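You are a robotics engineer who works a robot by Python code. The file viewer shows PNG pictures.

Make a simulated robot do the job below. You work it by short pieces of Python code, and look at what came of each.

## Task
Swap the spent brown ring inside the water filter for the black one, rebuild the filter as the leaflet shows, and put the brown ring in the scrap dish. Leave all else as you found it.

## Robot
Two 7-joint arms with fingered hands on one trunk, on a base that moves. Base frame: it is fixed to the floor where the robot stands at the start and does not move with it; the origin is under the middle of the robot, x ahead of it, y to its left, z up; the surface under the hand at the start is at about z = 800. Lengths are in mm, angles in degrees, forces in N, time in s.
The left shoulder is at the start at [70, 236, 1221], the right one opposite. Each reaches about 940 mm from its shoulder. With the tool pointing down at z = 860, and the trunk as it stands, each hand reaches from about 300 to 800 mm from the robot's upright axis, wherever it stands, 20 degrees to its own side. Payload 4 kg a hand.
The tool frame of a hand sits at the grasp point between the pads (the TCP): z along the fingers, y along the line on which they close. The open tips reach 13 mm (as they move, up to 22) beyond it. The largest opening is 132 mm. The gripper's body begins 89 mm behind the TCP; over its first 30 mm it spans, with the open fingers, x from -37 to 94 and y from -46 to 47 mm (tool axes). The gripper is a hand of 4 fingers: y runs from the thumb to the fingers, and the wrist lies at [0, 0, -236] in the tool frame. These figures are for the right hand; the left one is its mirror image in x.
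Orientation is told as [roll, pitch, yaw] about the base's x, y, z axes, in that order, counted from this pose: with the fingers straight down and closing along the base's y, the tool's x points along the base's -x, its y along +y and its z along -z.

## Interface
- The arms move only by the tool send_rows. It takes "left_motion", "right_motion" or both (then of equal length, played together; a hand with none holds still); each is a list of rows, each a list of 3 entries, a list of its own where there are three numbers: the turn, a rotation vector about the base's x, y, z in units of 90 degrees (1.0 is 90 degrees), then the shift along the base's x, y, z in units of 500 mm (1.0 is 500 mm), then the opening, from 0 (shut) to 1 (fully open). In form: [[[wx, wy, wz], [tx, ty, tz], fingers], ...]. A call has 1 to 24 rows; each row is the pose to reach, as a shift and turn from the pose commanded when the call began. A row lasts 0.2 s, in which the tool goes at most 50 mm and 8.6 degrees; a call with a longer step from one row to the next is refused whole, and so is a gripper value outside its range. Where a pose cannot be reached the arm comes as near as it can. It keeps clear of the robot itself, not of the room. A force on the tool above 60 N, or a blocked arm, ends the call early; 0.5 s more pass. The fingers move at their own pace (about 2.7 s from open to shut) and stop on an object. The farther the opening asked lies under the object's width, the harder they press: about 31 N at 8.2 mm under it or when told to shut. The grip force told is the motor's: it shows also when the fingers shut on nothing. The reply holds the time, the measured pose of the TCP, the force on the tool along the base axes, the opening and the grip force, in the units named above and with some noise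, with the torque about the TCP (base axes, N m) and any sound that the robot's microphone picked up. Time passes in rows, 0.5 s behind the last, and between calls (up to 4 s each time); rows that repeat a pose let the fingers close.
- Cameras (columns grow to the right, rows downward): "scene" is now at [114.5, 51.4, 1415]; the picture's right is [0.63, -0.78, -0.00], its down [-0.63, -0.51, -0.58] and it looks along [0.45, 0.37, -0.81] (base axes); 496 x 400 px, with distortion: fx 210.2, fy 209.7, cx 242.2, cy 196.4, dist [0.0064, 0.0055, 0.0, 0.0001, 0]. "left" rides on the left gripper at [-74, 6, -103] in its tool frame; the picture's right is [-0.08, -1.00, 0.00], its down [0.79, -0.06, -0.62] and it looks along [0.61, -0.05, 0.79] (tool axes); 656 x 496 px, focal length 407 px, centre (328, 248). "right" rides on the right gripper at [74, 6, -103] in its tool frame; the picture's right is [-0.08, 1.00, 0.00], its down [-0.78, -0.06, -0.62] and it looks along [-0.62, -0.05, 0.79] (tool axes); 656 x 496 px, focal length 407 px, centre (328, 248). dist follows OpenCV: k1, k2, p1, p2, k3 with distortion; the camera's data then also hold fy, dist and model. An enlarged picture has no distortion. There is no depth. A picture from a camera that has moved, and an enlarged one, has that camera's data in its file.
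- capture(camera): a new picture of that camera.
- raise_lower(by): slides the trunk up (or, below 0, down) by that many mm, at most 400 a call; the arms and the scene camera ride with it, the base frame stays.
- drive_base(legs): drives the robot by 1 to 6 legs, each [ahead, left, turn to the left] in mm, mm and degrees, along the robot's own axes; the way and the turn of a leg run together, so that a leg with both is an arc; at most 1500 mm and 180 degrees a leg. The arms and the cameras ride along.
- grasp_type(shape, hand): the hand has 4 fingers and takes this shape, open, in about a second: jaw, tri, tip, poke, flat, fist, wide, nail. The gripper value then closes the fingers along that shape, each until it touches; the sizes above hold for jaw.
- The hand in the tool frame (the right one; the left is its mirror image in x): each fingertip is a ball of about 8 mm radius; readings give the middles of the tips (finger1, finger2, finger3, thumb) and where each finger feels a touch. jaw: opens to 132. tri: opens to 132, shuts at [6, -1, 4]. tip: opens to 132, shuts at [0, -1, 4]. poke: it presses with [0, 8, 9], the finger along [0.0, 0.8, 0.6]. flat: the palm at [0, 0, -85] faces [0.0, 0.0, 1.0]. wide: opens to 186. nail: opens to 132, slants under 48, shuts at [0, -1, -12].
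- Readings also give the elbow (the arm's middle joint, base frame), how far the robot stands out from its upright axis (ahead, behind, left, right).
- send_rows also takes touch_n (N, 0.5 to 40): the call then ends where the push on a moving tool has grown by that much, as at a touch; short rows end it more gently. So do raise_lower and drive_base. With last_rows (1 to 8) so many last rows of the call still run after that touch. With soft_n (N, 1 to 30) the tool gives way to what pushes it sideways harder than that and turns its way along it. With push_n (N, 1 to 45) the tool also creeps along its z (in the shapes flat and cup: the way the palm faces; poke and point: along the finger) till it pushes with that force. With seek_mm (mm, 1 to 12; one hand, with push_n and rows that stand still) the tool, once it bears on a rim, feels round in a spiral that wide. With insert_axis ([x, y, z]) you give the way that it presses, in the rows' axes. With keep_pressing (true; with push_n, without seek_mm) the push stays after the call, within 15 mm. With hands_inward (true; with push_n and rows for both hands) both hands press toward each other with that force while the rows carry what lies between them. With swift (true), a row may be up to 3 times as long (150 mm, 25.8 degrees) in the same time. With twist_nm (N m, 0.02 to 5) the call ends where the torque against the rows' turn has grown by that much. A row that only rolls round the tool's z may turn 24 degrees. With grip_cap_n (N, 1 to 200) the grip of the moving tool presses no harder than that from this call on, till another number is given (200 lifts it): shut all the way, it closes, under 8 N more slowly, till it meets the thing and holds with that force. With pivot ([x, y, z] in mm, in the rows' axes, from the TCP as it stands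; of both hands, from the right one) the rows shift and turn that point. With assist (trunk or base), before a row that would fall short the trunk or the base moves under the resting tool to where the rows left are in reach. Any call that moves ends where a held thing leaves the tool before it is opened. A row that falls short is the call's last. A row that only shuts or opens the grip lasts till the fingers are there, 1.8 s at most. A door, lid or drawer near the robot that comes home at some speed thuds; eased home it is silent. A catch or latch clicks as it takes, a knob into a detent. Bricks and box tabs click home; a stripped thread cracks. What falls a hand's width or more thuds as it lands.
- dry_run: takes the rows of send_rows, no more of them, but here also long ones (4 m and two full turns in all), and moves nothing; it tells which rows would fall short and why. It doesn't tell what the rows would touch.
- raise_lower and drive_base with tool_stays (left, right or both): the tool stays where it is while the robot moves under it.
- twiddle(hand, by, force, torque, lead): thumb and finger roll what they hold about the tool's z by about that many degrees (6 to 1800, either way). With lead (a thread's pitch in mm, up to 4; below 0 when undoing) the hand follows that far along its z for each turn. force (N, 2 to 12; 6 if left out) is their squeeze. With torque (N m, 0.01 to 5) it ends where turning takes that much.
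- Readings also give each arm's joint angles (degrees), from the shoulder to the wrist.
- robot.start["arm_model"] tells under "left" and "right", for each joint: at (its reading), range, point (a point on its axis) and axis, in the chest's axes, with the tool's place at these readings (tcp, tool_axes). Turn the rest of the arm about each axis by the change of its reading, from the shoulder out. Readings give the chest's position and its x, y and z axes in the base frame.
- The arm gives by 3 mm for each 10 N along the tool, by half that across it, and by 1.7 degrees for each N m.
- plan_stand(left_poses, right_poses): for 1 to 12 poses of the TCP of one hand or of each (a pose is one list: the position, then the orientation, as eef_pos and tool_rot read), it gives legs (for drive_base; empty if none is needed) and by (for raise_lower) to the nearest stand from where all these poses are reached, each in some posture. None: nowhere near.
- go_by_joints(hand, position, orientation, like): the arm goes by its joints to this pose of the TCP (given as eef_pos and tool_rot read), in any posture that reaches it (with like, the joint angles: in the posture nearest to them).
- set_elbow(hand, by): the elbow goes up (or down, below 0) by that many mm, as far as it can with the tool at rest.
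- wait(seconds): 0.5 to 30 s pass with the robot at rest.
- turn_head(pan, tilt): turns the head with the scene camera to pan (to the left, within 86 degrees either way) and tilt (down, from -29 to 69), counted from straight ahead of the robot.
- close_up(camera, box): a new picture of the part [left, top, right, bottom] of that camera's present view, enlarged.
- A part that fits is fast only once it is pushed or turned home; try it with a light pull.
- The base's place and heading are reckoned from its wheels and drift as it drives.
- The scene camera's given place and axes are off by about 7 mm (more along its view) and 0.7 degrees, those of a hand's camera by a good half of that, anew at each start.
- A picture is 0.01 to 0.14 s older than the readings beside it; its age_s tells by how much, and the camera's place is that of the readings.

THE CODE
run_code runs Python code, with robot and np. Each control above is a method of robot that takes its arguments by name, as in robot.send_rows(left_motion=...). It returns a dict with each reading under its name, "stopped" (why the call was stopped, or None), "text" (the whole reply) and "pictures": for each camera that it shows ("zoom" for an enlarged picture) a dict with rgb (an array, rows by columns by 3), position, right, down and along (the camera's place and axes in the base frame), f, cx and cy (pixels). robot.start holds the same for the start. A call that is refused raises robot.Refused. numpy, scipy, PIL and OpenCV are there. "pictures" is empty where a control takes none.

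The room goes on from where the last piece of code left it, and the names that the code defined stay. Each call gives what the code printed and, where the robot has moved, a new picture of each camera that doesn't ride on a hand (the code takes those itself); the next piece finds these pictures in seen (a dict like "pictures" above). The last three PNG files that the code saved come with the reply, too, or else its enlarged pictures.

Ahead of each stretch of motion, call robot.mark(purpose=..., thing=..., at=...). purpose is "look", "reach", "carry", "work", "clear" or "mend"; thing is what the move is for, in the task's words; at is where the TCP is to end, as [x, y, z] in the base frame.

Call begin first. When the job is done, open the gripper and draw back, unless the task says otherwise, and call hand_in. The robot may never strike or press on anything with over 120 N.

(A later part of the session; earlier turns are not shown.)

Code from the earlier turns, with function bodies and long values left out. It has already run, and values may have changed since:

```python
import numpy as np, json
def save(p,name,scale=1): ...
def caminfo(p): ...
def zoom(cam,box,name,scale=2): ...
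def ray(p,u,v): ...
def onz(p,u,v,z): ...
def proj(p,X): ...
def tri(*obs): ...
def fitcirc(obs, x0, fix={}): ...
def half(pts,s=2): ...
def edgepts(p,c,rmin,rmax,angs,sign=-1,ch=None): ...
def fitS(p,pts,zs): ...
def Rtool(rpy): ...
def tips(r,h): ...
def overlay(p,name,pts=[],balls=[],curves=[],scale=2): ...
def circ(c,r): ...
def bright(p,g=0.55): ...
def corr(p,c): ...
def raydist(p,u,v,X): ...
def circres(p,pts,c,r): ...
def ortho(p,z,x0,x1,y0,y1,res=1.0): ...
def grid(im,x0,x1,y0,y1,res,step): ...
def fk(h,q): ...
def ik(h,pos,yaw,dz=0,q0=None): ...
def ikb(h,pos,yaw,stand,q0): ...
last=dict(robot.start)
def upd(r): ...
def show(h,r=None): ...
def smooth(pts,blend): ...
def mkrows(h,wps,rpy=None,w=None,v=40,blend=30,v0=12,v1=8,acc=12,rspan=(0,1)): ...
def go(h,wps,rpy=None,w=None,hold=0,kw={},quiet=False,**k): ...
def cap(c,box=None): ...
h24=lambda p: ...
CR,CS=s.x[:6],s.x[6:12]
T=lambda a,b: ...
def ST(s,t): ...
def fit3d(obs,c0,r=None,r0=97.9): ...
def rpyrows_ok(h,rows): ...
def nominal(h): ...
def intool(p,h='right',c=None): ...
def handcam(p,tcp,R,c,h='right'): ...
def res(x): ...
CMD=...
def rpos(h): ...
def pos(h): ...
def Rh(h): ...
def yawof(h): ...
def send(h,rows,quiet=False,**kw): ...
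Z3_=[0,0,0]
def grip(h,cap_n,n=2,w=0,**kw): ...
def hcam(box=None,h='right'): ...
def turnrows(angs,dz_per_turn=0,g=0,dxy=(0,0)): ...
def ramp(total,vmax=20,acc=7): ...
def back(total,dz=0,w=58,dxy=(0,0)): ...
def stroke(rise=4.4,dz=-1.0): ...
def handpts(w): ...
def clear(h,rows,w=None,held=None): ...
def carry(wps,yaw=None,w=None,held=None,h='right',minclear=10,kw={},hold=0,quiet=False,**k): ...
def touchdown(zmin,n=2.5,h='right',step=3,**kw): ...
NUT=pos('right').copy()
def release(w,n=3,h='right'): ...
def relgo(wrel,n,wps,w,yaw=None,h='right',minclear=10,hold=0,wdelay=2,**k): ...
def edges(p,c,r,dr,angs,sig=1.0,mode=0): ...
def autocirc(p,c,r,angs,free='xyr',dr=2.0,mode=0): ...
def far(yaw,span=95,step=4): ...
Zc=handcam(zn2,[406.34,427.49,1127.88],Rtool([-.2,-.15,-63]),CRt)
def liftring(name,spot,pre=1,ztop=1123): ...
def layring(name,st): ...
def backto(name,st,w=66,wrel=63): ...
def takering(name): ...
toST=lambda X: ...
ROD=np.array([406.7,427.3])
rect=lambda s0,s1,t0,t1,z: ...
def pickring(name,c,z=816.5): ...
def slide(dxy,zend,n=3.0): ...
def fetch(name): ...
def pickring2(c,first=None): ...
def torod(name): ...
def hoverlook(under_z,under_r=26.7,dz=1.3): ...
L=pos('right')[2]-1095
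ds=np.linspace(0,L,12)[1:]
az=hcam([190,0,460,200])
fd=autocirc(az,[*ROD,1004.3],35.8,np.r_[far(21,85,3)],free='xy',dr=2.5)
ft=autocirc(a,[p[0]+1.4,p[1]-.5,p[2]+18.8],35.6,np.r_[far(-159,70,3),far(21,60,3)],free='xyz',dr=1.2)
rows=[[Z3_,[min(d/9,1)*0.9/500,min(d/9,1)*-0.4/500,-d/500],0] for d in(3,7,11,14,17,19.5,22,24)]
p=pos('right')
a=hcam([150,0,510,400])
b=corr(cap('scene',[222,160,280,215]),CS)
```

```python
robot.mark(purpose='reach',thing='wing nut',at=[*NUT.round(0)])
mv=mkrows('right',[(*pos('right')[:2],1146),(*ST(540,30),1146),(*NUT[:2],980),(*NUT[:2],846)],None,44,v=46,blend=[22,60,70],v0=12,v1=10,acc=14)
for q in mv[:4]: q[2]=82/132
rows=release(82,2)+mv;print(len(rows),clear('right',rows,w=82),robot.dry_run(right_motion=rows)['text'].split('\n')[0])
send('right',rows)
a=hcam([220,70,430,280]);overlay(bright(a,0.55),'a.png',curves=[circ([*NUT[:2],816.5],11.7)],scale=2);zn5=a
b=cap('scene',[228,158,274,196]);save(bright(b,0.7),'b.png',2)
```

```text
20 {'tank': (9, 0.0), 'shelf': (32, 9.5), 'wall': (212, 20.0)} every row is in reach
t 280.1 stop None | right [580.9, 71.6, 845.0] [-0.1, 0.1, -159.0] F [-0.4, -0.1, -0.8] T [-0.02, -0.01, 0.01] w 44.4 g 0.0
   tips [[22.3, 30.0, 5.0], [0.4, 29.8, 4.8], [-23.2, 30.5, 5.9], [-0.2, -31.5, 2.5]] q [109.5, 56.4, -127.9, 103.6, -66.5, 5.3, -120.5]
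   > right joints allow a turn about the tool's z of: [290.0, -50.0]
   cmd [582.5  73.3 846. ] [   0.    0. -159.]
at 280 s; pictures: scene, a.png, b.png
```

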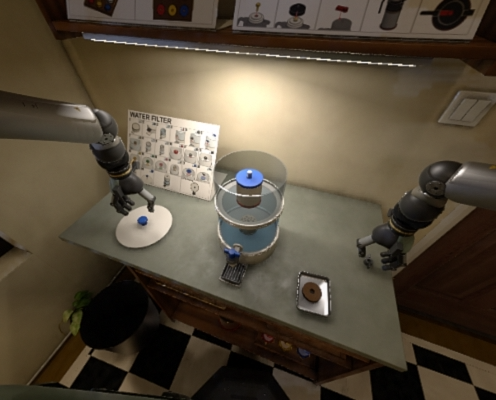

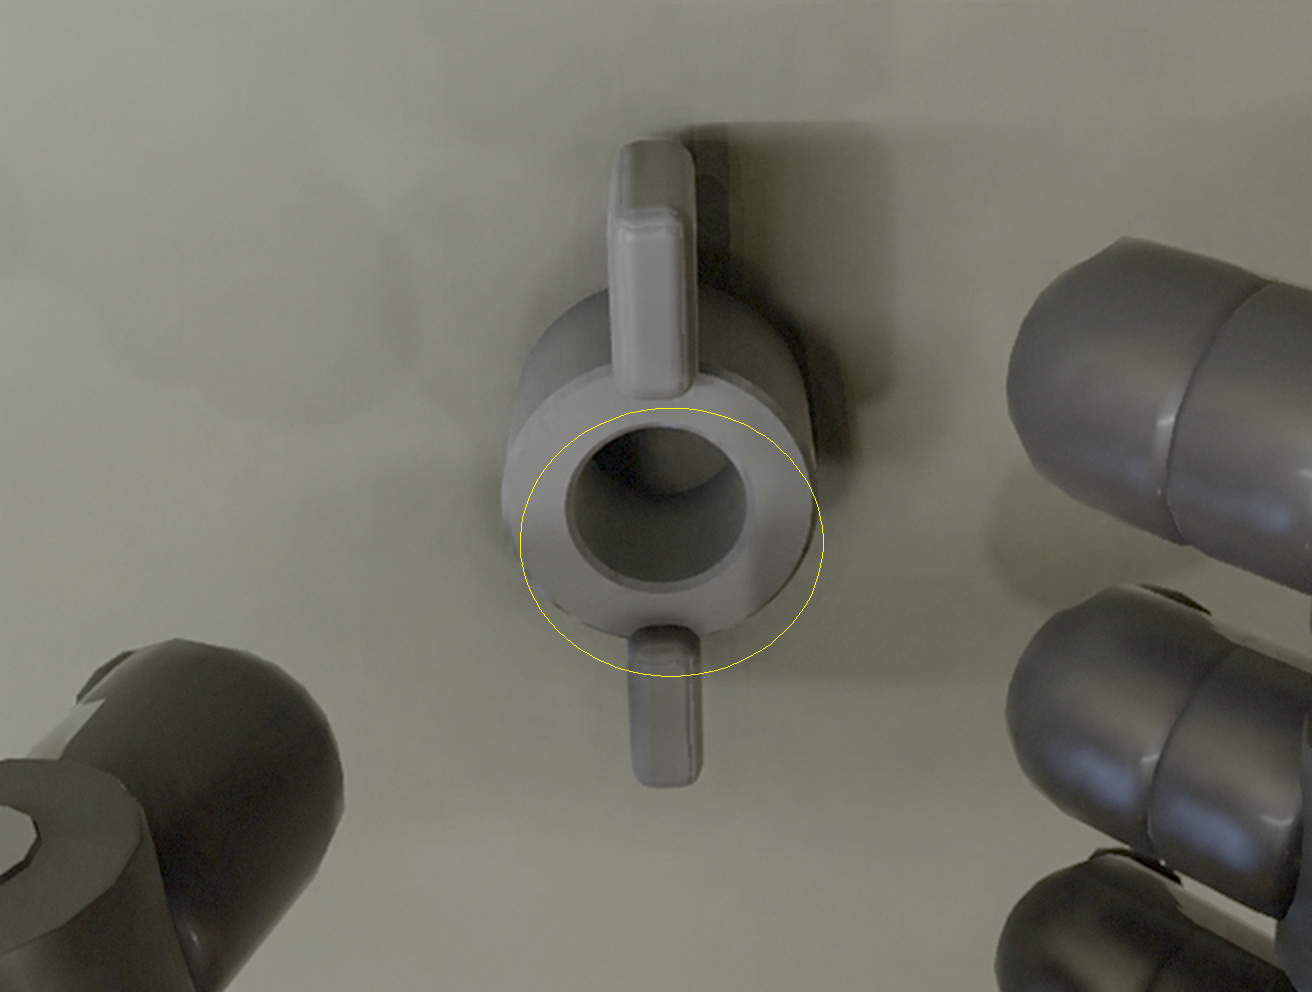

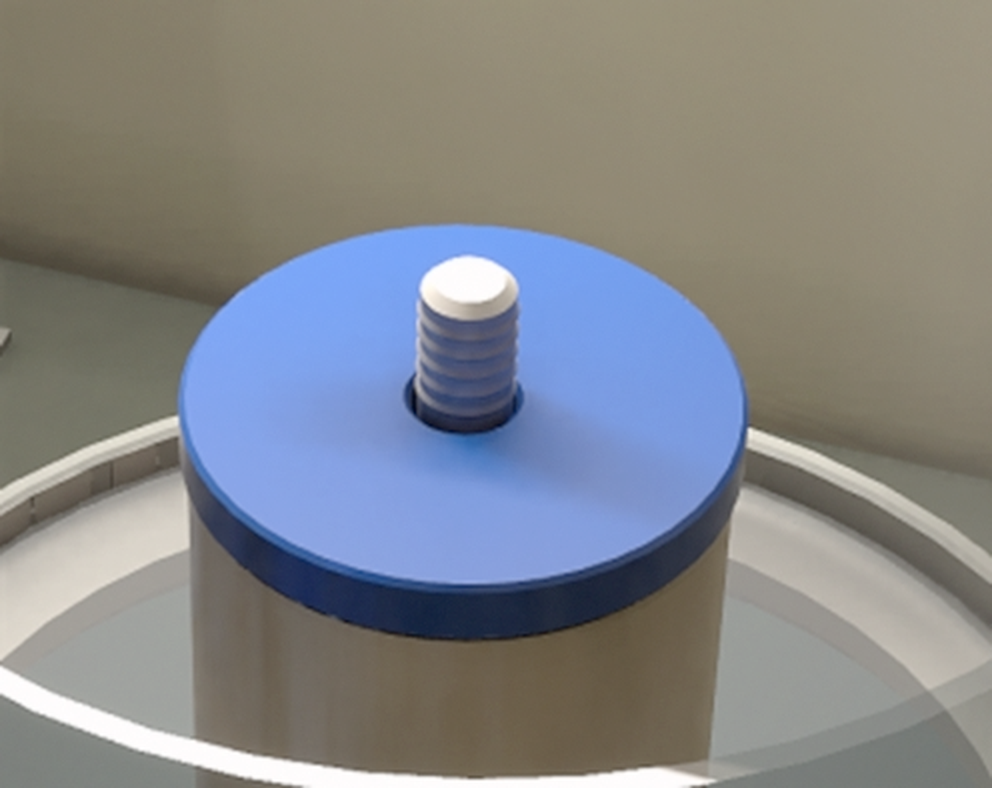

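```python
hb=half([(501,500),(817,500),(555,607),(770,605),(512,555),(806,556)])
c1=fitcirc([(zn5,hb)],[*NUT[:2],816.2,11.8],{'z':816.2});print(c1)
c2=autocirc(zn5,c1[0][:3]+[0,0,0.5],7.2,np.arange(0,360,8),free='xyr',dr=1);print(c2[:2])
wa=onz(zn5,*half([(651,215)])[0],821);wb=onz(zn5,*half([(667,783)])[0],821);wd=np.degrees(np.arctan2(*(wa-wb)[1::-1]));print(wa,wb,(wa+wb)/2,wd)
c=(c1[0][:2]+c2[0][:2])/2;assert np.linalg.norm(c-NUT[:2])<6 and abs(wd-21)<8
yawn=wd-180
carry([(*c,832),(*c,817.0)],yaw=yawn,w=40,v=12,v0=7,v1=4,blend=8)
grip('right',20,4)
a=hcam([200,100,460,330]);overlay(bright(a,0.55),'a.png',curves=[circ([*c,816.3],11.7)],scale=2)
```

```text
(array([585.4,  75.1, 816.2,  12.1]), 0.12)
(array([585.52212145,  75.4947781 , 816.7       ,   6.90707421]), 0.0777432740164814)
[608.66625553  82.41966962 821.        ] [564.05001501  68.30009623 821.        ] [586.35813527  75.35988292 821.        ] 17.560867292904714
4 {'tank': (225, 1.5), 'shelf': (193, 0.0), 'wall': (207, 4.0)} every row is in reach
t 281.3 stop None | right [585.0, 75.0, 816.3] [-0.3, 0.2, -162.4] F [-0.3, -0.4, 0.3] T [-0.03, -0.01, 0.0] w 39.4 g 0.2
   tips [[22.8, 28.9, 4.6], [0.5, 27.6, 6.0], [-22.8, 27.0, 5.1], [0.0, -29.5, 4.2]] q [102.3, 56.3, -123.8, 100.6, -65.2, 2.3, -119.0]
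   > right joints allow a turn about the tool's z of: [290.0, -60.0]
   cmd [585.5  75.3 817. ] [   0.     0.  -162.4]
t 283.2 stop None | right [585.2, 75.1, 816.7] [-0.3, 0.2, -162.4] F [0.0, -1.4, 1.7] T [-0.03, -0.01, -0.01] w 14.0 g 10.9
   tips [[22.5, 7.0, 6.2], [-0.4, 18.5, 6.7], [-23.8, 8.0, 5.8], [0.8, -22.9, 4.1]] q [102.3, 56.3, -123.8, 100.6, -65.2, 2.3, -119.0]
   > left_mean force: [0.14, -0.01, 0.02]
   > right_mean force: [-0.02, 0.03, -0.01]
   > right_touch: [[22.5, 0.2, 5.5], -, [-22.7, 1.0, 6.8], [0.1, -14.9, 3.7]]
   > right joints allow a turn about the tool's z of: [290.0, -60.0]
   cmd [585.5  75.3 817. ] [   0.     0.  -162.4]
at 283 s; pictures: scene, a.png
```

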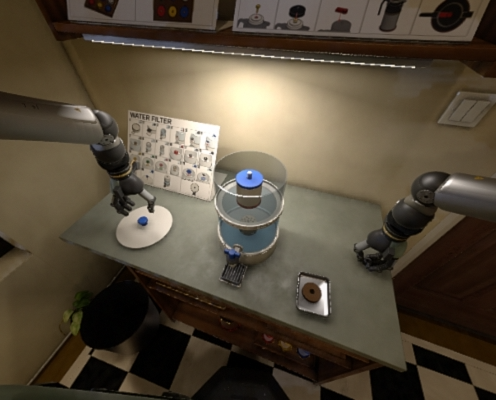

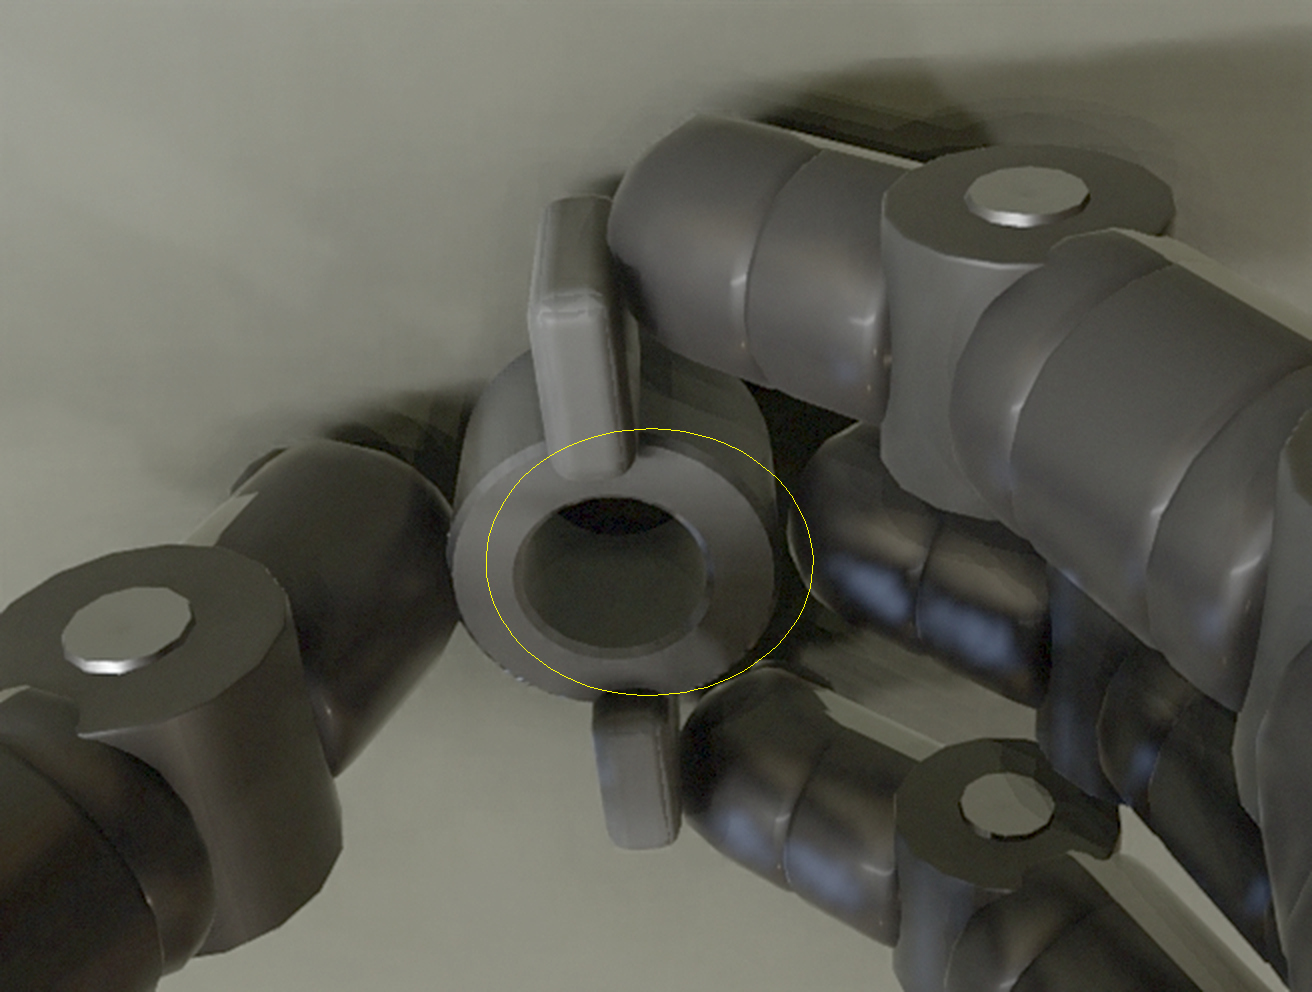

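```python
robot.mark(purpose='carry',thing='wing nut onto the rod',at=[407,427,1108])
yy=np.array([np.cos(np.radians(26.7)),np.sin(np.radians(26.7))])
T=np.array([406.8,427.2])+2.0*yy
r=carry([(*pos('right')[:2],980),(*ST(540,30),1142),(*T,1142),(*T,1122)],yaw=-63.3,held=(25,16),blend=[80,60,18],minclear=8,hold=1,v0=4,acc=10,rspan=(0.03,0.9))
a=hcam([200,40,460,330]);zn6=a;p=pos('right')
overlay(bright(a,0.8),'a.png',curves=[circ([*ROD,1081],35.6),circ([*(p[:2]-2*yy),p[2]-0.7],11.8)],scale=2)
b=corr(cap('scene',[230,152,272,190]),CS);save(bright(b,0.7),'b.png',2.4);zs9=b
```

```text
20 {'tank': (22, 14.0), 'shelf': (48, 7.8), 'wall': (205, 4.8)} every row is in reach
t 288.1 stop None | right [408.0, 428.3, 1121.0] [-0.1, 0.1, -63.2] F [-0.6, 0.1, 0.5] T [0.01, -0.02, -0.02] w 14.6 g 20.2
   tips [[22.8, 7.1, 3.8], [0.3, 15.9, 4.6], [-23.0, 7.7, 5.0], [-0.1, -19.7, 3.1]] q [141.9, -7.6, -137.5, 78.6, -42.8, 60.1, -171.0]
   > right_touch: [[23.7, 0.9, 5.4], [0.3, 10.9, 4.7], [-23.8, 2.5, 3.7], [0.5, -13.0, 2.9]]
   > right joints allow a turn about the tool's z of: [360.0, -10.0]
   cmd [ 408.6  428.1 1122. ] [  0.    0.  -63.3]
at 288 s; pictures: scene, a.png, b.png
```

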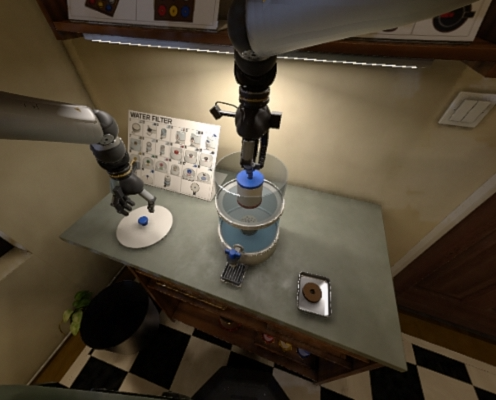

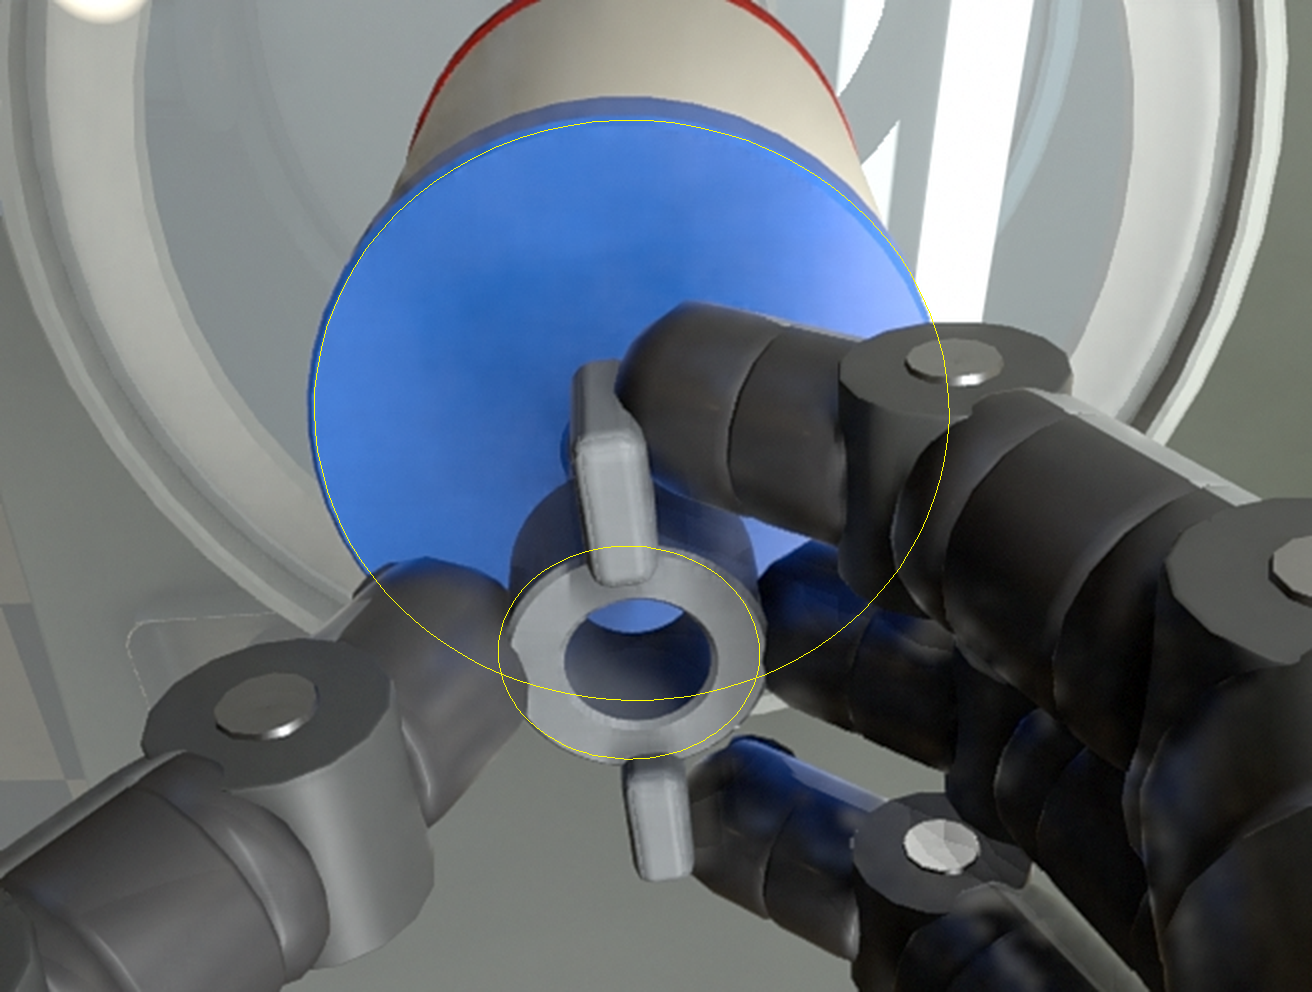

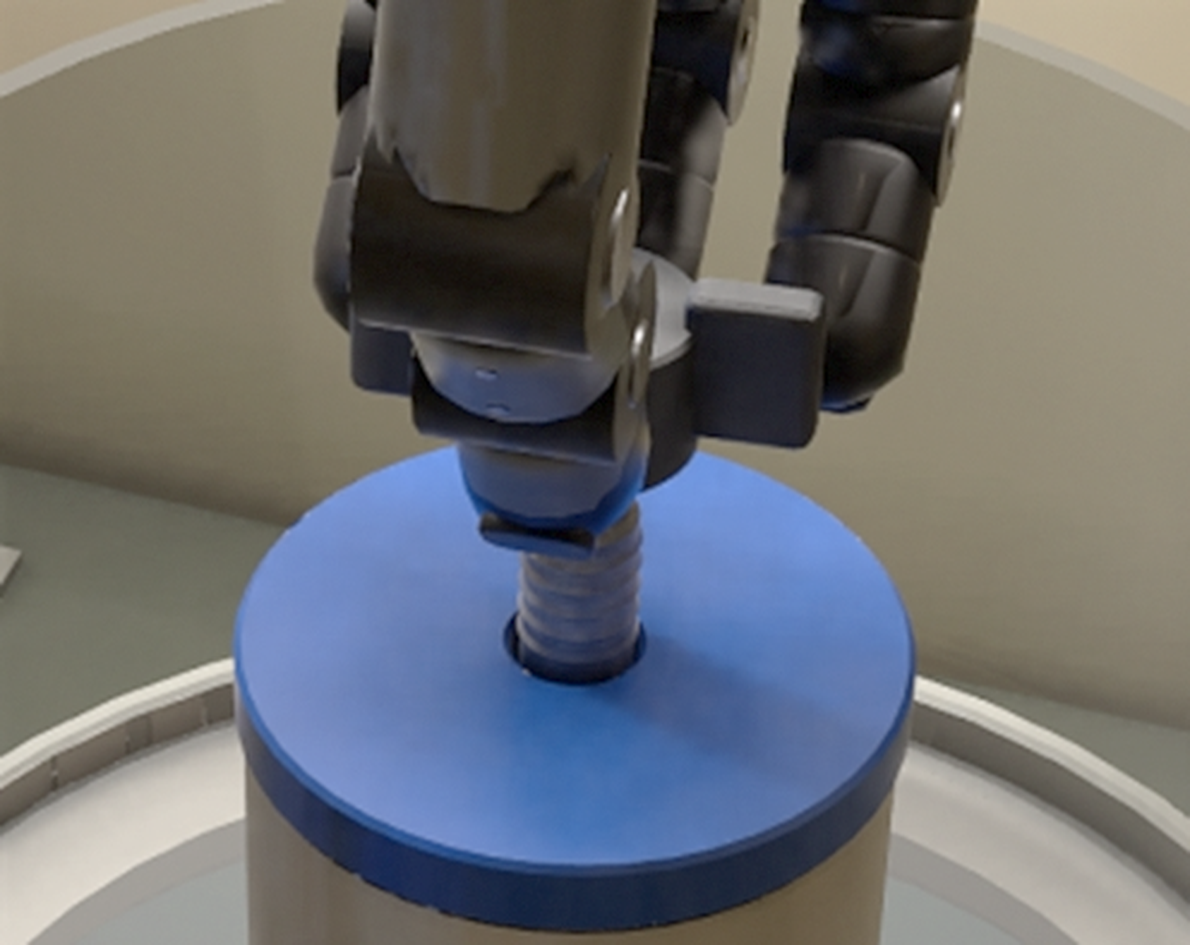

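```python
p=pos('right');az=hcam([260,170,390,290])
c0=[*(p[:2]-1.0*yy),p[2]-0.5]
ft=autocirc(az,c0,7.2,np.arange(0,360,6),free='xyr',dr=1.0);print('bore top',ft[:2],ft[0][:3]-p)
fh=autocirc(az,[*ft[0][:2],p[2]-1.2],11.8,np.r_[far(-63.3+45,22,3),far(-63.3-45,22,3),far(116.7+50,22,3),far(116.7-50,22,3)],free='xyz',dr=0.7);print('hub',fh[:2],fh[0][:3]-p)
fb=autocirc(az,[*ft[0][:2],p[2]-14.8],6.6,far(-63.3,45,3),free='xy',dr=1.2);print('bore bottom',fb[:2])
overlay(bright(az,0.7),'a.png',curves=[circ(ft[0][:3],ft[0][3]),circ(fh[0][:3],11.8),circ(fb[0][:3],6.6)],scale=2)
fd=autocirc(zn6,[*ROD,1081],35.6,np.r_[far(116.7,110,3)],free='xyz',dr=1.0);print('disc',fd[:2])
a2=hcam([210,0,440,130]);fr=autocirc(a2,[*ROD,1004.3],35.8,far(116.7,60,3),free='xy',dr=1.2);print('red',fr[:2])
overlay(bright(a2,0.8),'b.png',curves=[circ(fd[0][:3],35.6),circ(fr[0][:3],35.8)],scale=1.6)
# reference: same fit on the first picture, nut on the rod
print(autocirc(Zc,[406.3,427.4,1081],35.6,far(116.7,110,3),free='xyz',dr=1.0)[:2])
```

```text
bore top (array([ 407.82472073,  427.41227508, 1121.5       ,    6.90504715]), 0.09601927403145671) [-0.76202205 -0.68636291 -0.5       ]
hub (array([ 406.98170549,  429.1317799 , 1124.00179428,   11.8       ]), 0.08046097857040024) [-1.60503729  1.0331419   2.00179428]
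bore bottom (array([ 406.99064845,  427.06368463, 1107.2       ,    6.6       ]), 0.0042833051082222795)
disc (array([ 405.89629605,  427.8101725 , 1082.0836745 ,   35.6       ]), 0.061480243591802264)
red (array([ 406.28218337,  427.34014657, 1004.3       ,   35.8       ]), 0.10244096318577789)
(array([ 406.14067819,  427.76598842, 1080.9037239 ,   35.6       ]), 0.04910746002031985)
at 288 s; pictures: a.png, b.png
```

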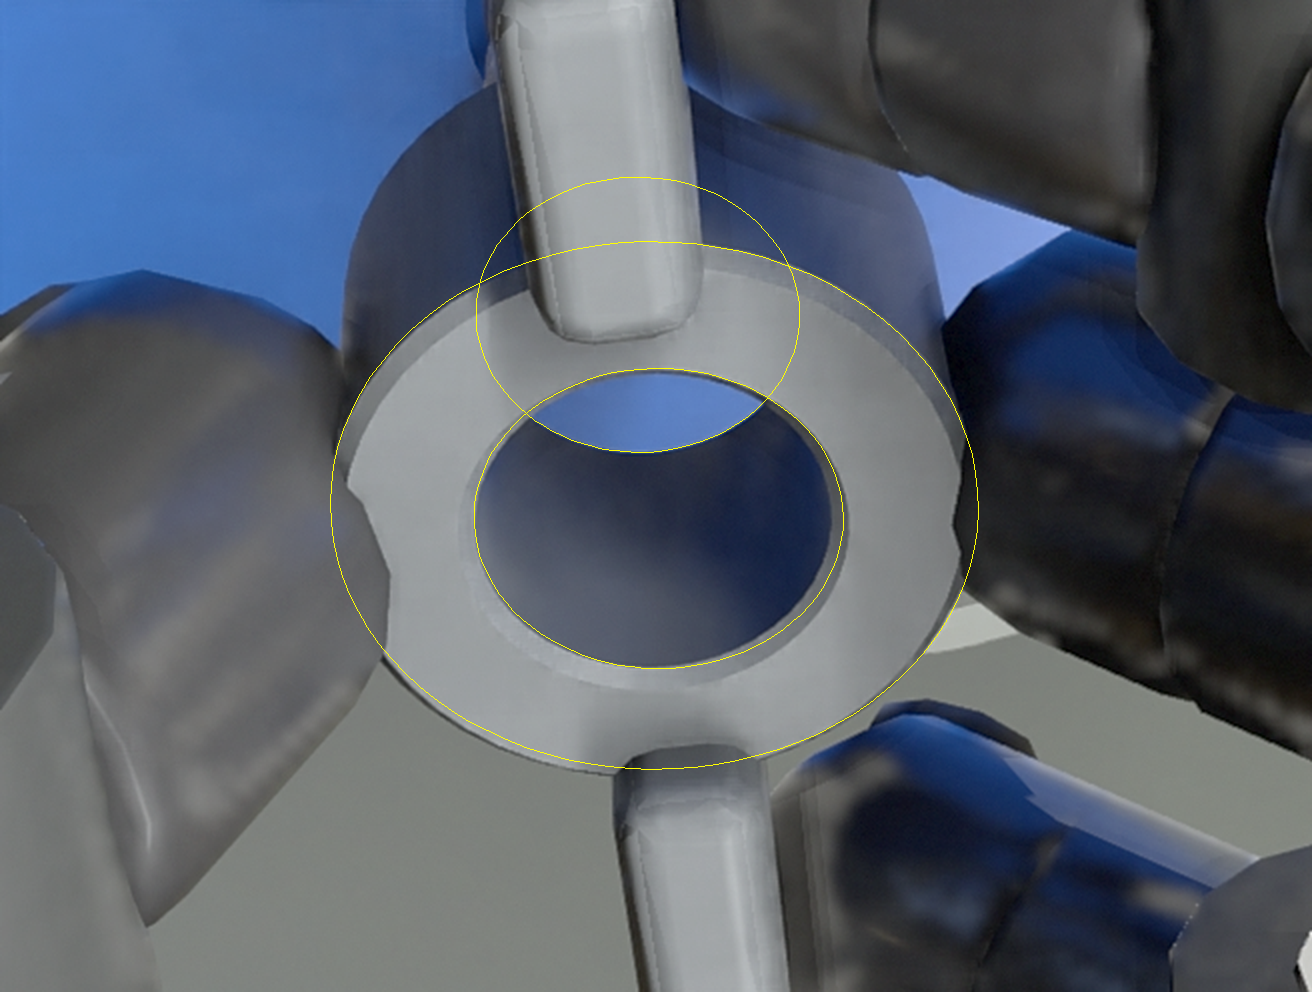

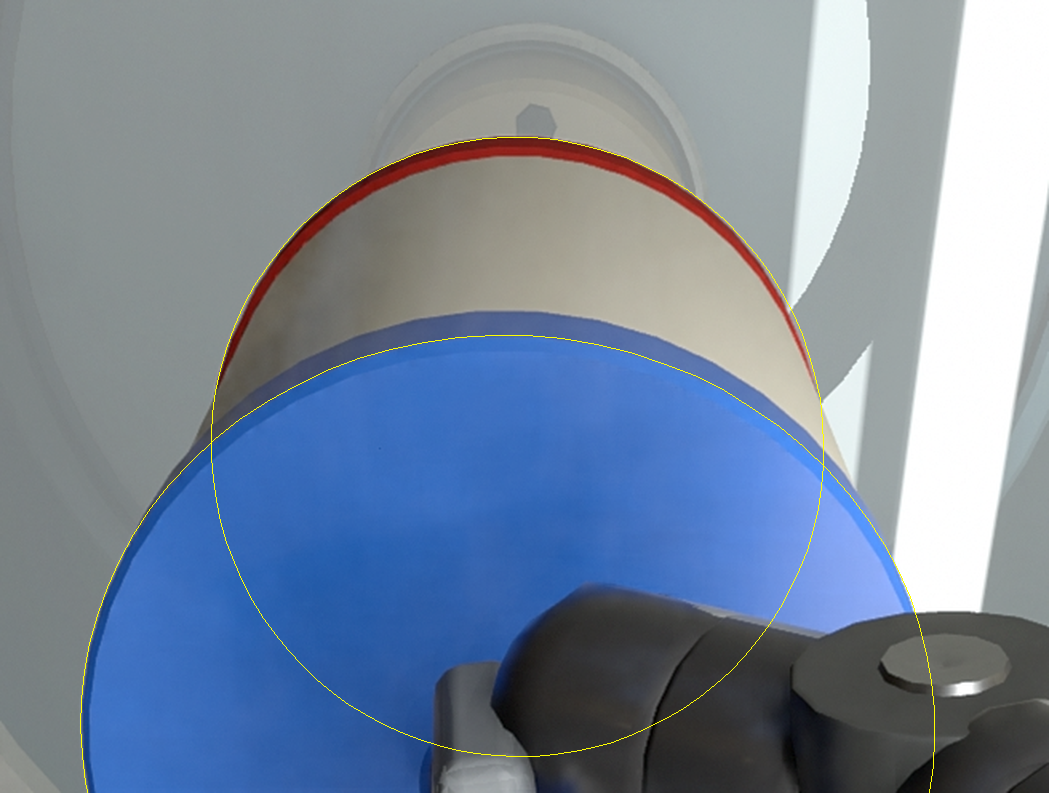

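```python
CMD['right'][0][2]-=1.0
rows=[[Z3_,[-0.8/500,0.45/500,-d/500],0] for d in(1.5,3.5,6,8.5,11,13,15,17,19,21)]
r=send('right',rows,touch_n=2.5)
a=hcam([200,100,460,330]);overlay(bright(a,0.8),'a.png',curves=[circ([406.2,427.5,1081],35.6)],scale=1.6)
b=corr(cap('scene',[228,153,274,191]),CS);save(bright(b,0.7),'b.png',2)
```

```text
t 290.6 stop stopped in row 10 (right hand): the force on the tool changed by as much as was asked; the commanded pose now lies on the row's line, as far along as the tool got | right [407.9, 428.2, 1104.4] [0.0, 0.1, -63.2] F [0.4, -1.8, -0.1] T [0.02, -0.05, 0.0] w 14.5 g 19.8
   tips [[23.4, 6.5, 5.4], [0.3, 15.9, 4.6], [-22.9, 7.3, 4.0], [-0.1, -19.7, 3.1]] q [140.5, -7.2, -137.2, 79.9, -42.3, 57.7, -170.0]
   > right_touch: [[23.1, 0.8, 4.6], [1.0, 9.8, 5.3], [-22.7, 1.8, 3.9], [-0.3, -14.1, 3.2]]
   > right joints allow a turn about the tool's z of: [360.0, -10.0]
   > stopped in row 10 (right hand): the force on the tool changed by as much as was asked; the commanded pose now lies on the row's line, as far along as the tool got
   cmd [ 407.8  428.5 1104.4] [  0.    0.  -63.3]
at 291 s; pictures: scene, a.png, b.png
```

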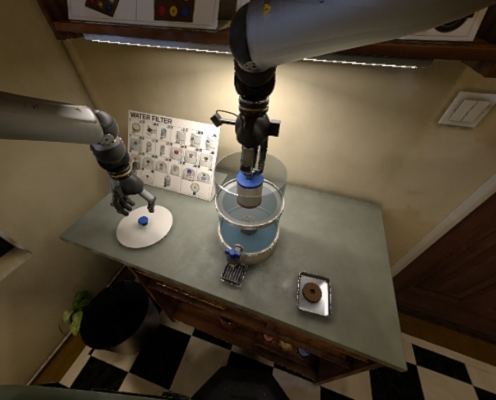

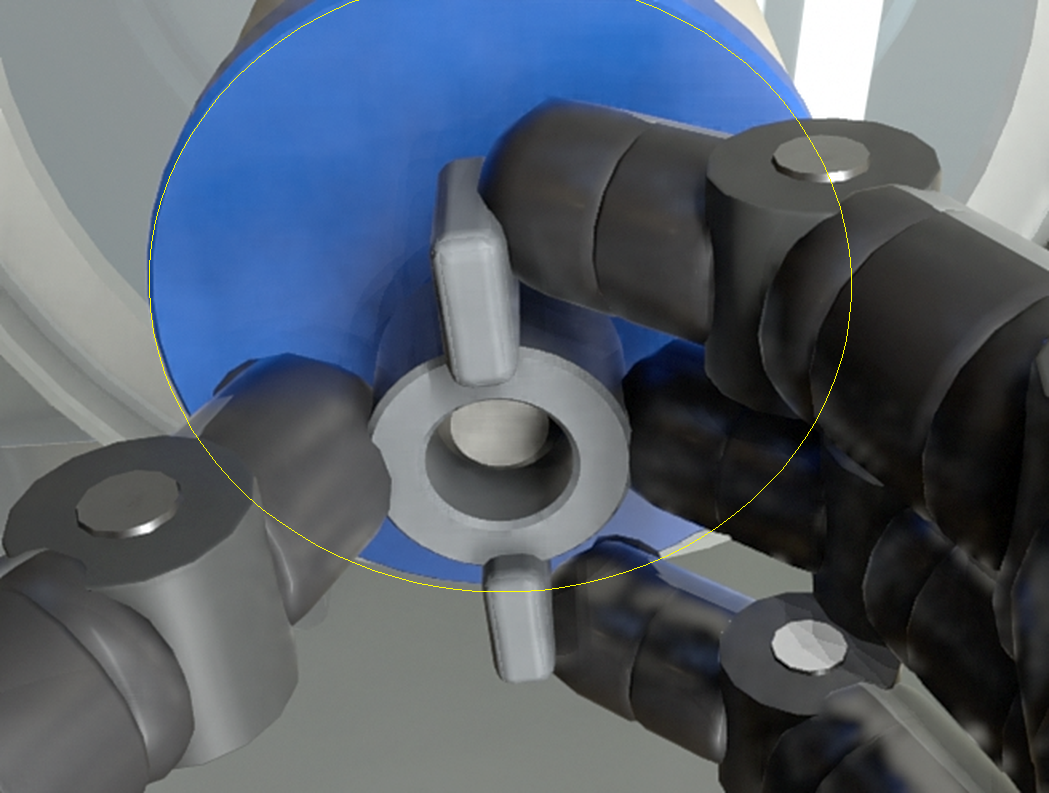

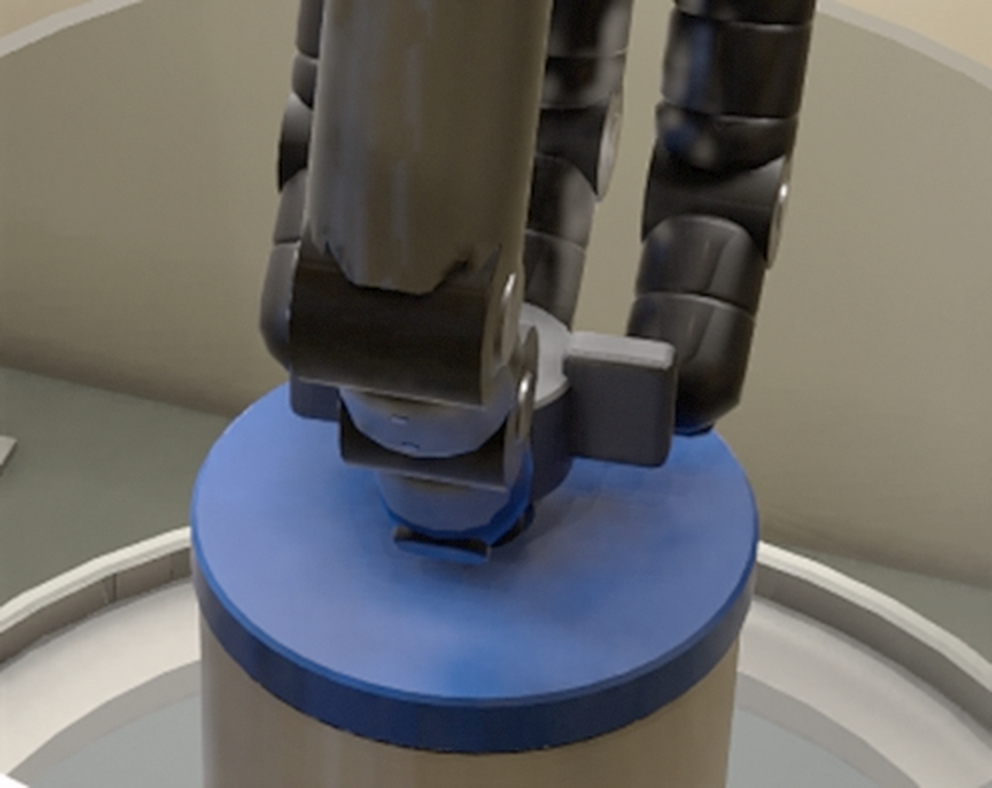

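```python
robot.mark(purpose='work',thing='wing nut',at=[406,427,1101])
an=ramp(-360,21,6)
rows=[[[0,0,a/90],[0,0,-(0.6*min(1,(i+1)/2)+3.0*abs(a)/360)/500],0] for i,a in enumerate(an)];rows+=[rows[-1]]*2;print(len(rows))
print(robot.dry_run(right_motion=rows)['text'].split('\n')[0])
try: r=send('right',rows,twist_nm=0.5,pivot=[-1.55,-0.9,0])
except robot.Refused as e: print('refused',e)
a=hcam([200,100,460,330]);overlay(bright(a,0.8),'a.png',curves=[circ([406.2,427.5,1081],35.6)],scale=1.6)
b=corr(cap('scene',[228,153,274,191]),CS);save(bright(b,0.7),'b.png',2)
```

```text
22
every row is in reach
t 295.1 stop None | right [407.2, 427.6, 1102.2] [-0.2, -0.1, -63.4] F [-0.3, -1.5, 1.9] T [0.02, -0.02, 0.03] w 14.5 g 20.1
   tips [[23.4, 6.5, 5.4], [-0.8, 15.5, 4.3], [-23.4, 8.2, 4.9], [-0.1, -19.7, 3.1]] q [128.2, -3.1, -117.7, 71.1, -75.7, 45.4, 169.5]
   > left_mean force: [0.0, 0.14, -0.27]
   > right_mean force: [-0.16, -2.28, 2.11]
   > right_touch: [[23.1, -0.5, 4.9], [1.5, 9.5, 4.0], [-23.0, 2.2, 5.2], [-0.2, -13.8, 2.8]]
   > right joints allow a turn about the tool's z of: [0.0, -360.0]
   cmd [ 407.8  428.5 1100.8] [  0.    0.  -63.3]
at 295 s; pictures: scene, a.png, b.png
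```

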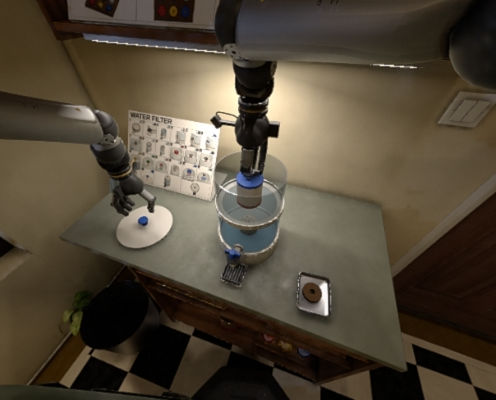

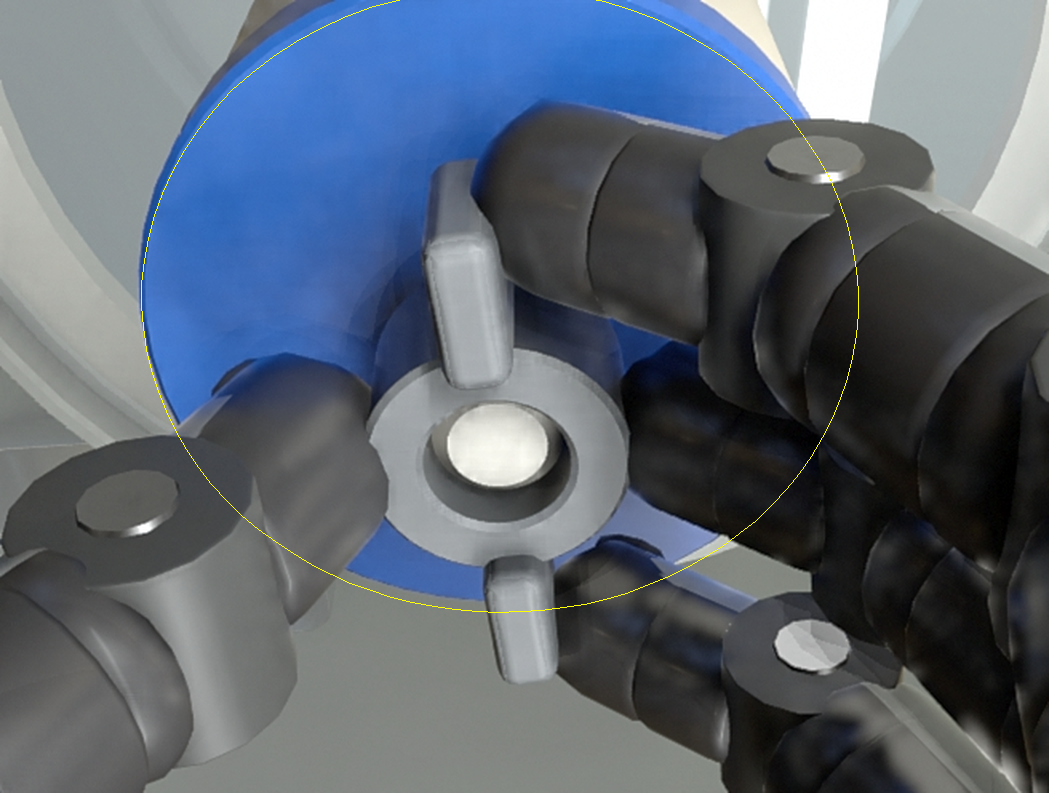

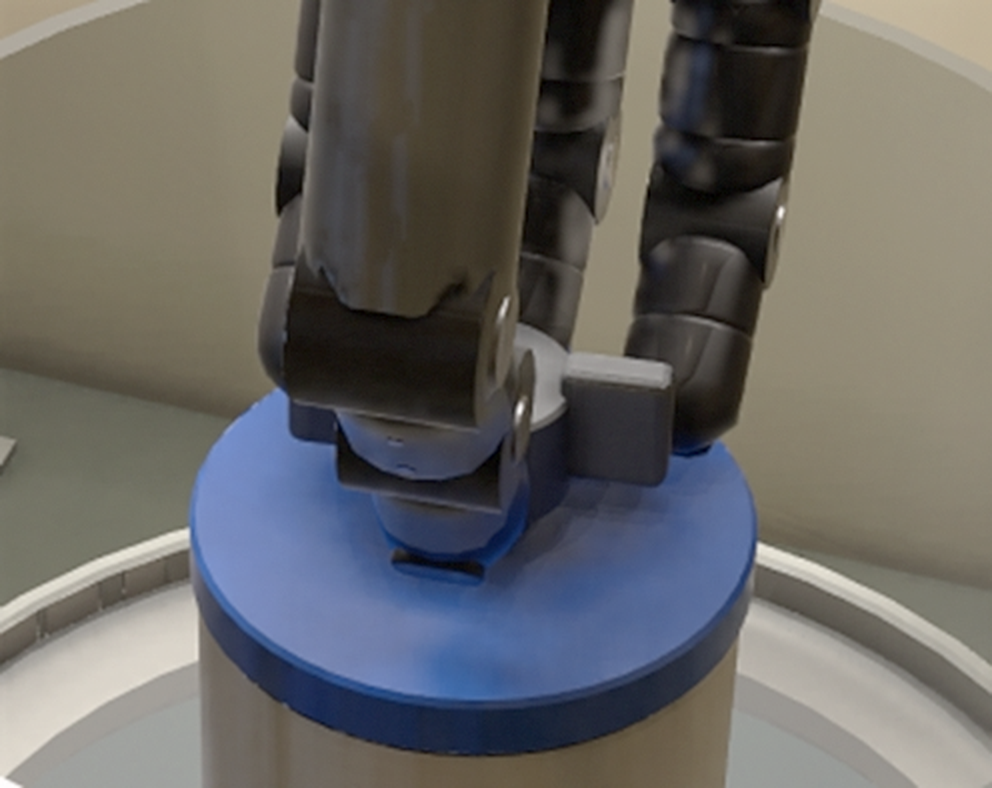

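```python
robot.mark(purpose='work',thing='wing nut',at=[406,427,1100])
p=pos('right')
r=send('right',back(360,dz=2.2,dxy=(406.2-p[0],427.3-p[1])),quiet=True);assert not r['stopped']
show('right');print(pos('right'))
a=hcam([200,100,460,330]);overlay(bright(a,0.8),'a.png',curves=[circ([406.2,427.3,1081],35.6),circ([406.2,427.3,1102.2],11.8)],scale=2)
print(autocirc(a,[406.2,427.3,1081],35.6,np.r_[far(116.7,80,3),far(-63.3,60,3)],free='xyz',dr=1.2)[:2])
```

```text
t 301.0 stop None | right [405.1, 428.6, 1102.2] [-0.5, 0.1, -63.1] F [0.0, -0.4, 0.0] T [-0.04, 0.01, 0.04] w 58.7 g 0.1
   tips [[23.3, 37.1, 5.2], [-0.3, 37.2, 5.1], [-22.8, 37.3, 4.6], [-0.6, -39.0, 3.4]] q [143.1, -9.0, -142.3, 81.8, -31.1, 59.5, -162.8]
[ 406.2  427.3 1103. ]
(array([ 406.23895615,  428.19972592, 1081.5910177 ,   35.6       ]), 0.09284537153163086)
at 301 s; pictures: scene, a.png
```

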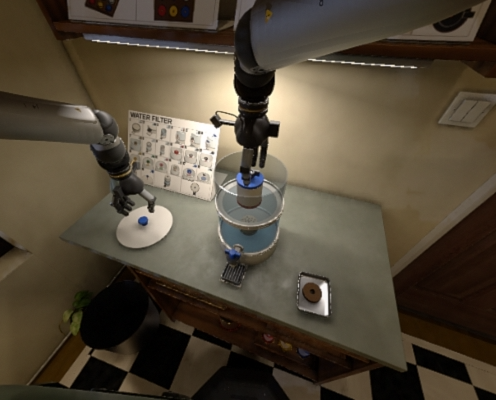

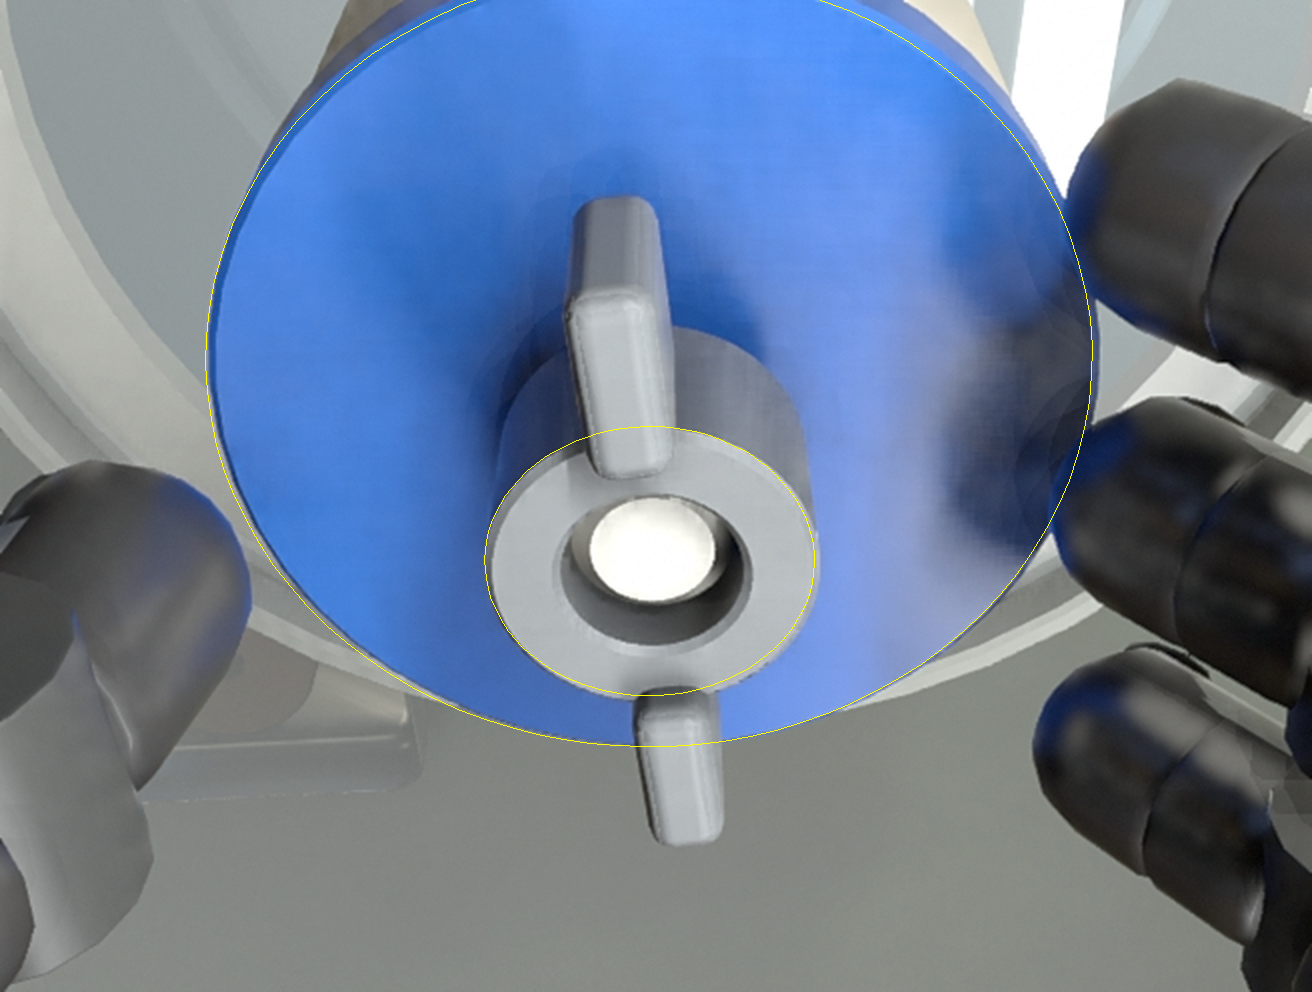

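```python
send('right',[[Z3_,[0.2/500,0.15/500,0.7/500],0]]*4,grip_cap_n=20,quiet=True);print(last.get('right_touch'),last['right_grip_force'])
rows=turnrows(ramp(-360,22,7)+[-360]*2,3.0)
r=send('right',rows,twist_nm=0.4)
a=hcam([200,100,460,330]);overlay(bright(a,0.8),'a.png',curves=[circ([406.2,427.5,1081],35.6)],scale=1.6)
b=corr(cap('scene',[228,153,274,191]),CS);save(bright(b,0.7),'b.png',2)
```

```text
[[23.2, 2.3, 5.5], [0.8, 12.0, 5.3], [-22.8, 4.0, 6.6], [0.3, -12.0, 2.7]] 20.0
t 308.5 stop None | right [405.6, 426.4, 1099.4] [-0.2, 0.0, -63.1] F [0.6, 0.4, -0.6] T [0.05, -0.02, 0.05] w 14.0 g 20.0
   tips [[22.5, 8.1, 4.9], [0.2, 18.0, 4.5], [-22.9, 10.0, 5.2], [-0.6, -19.0, 2.7]] q [128.0, -2.6, -116.9, 71.8, -76.0, 44.7, 169.7]
   > left_mean force: [0.31, -0.16, -0.06]
   > right_mean force: [0.54, 0.31, -0.34]
   > right_touch: [[22.9, 1.8, 5.5], [0.9, 12.3, 5.4], [-23.0, 4.1, 4.8], [-0.8, -12.4, 3.6]]
   > right joints allow a turn about the tool's z of: [0.0, -360.0]
   cmd [ 406.4  427.4 1100.7] [  0.    0.  -63.3]
at 309 s; pictures: scene, a.png, b.png
```

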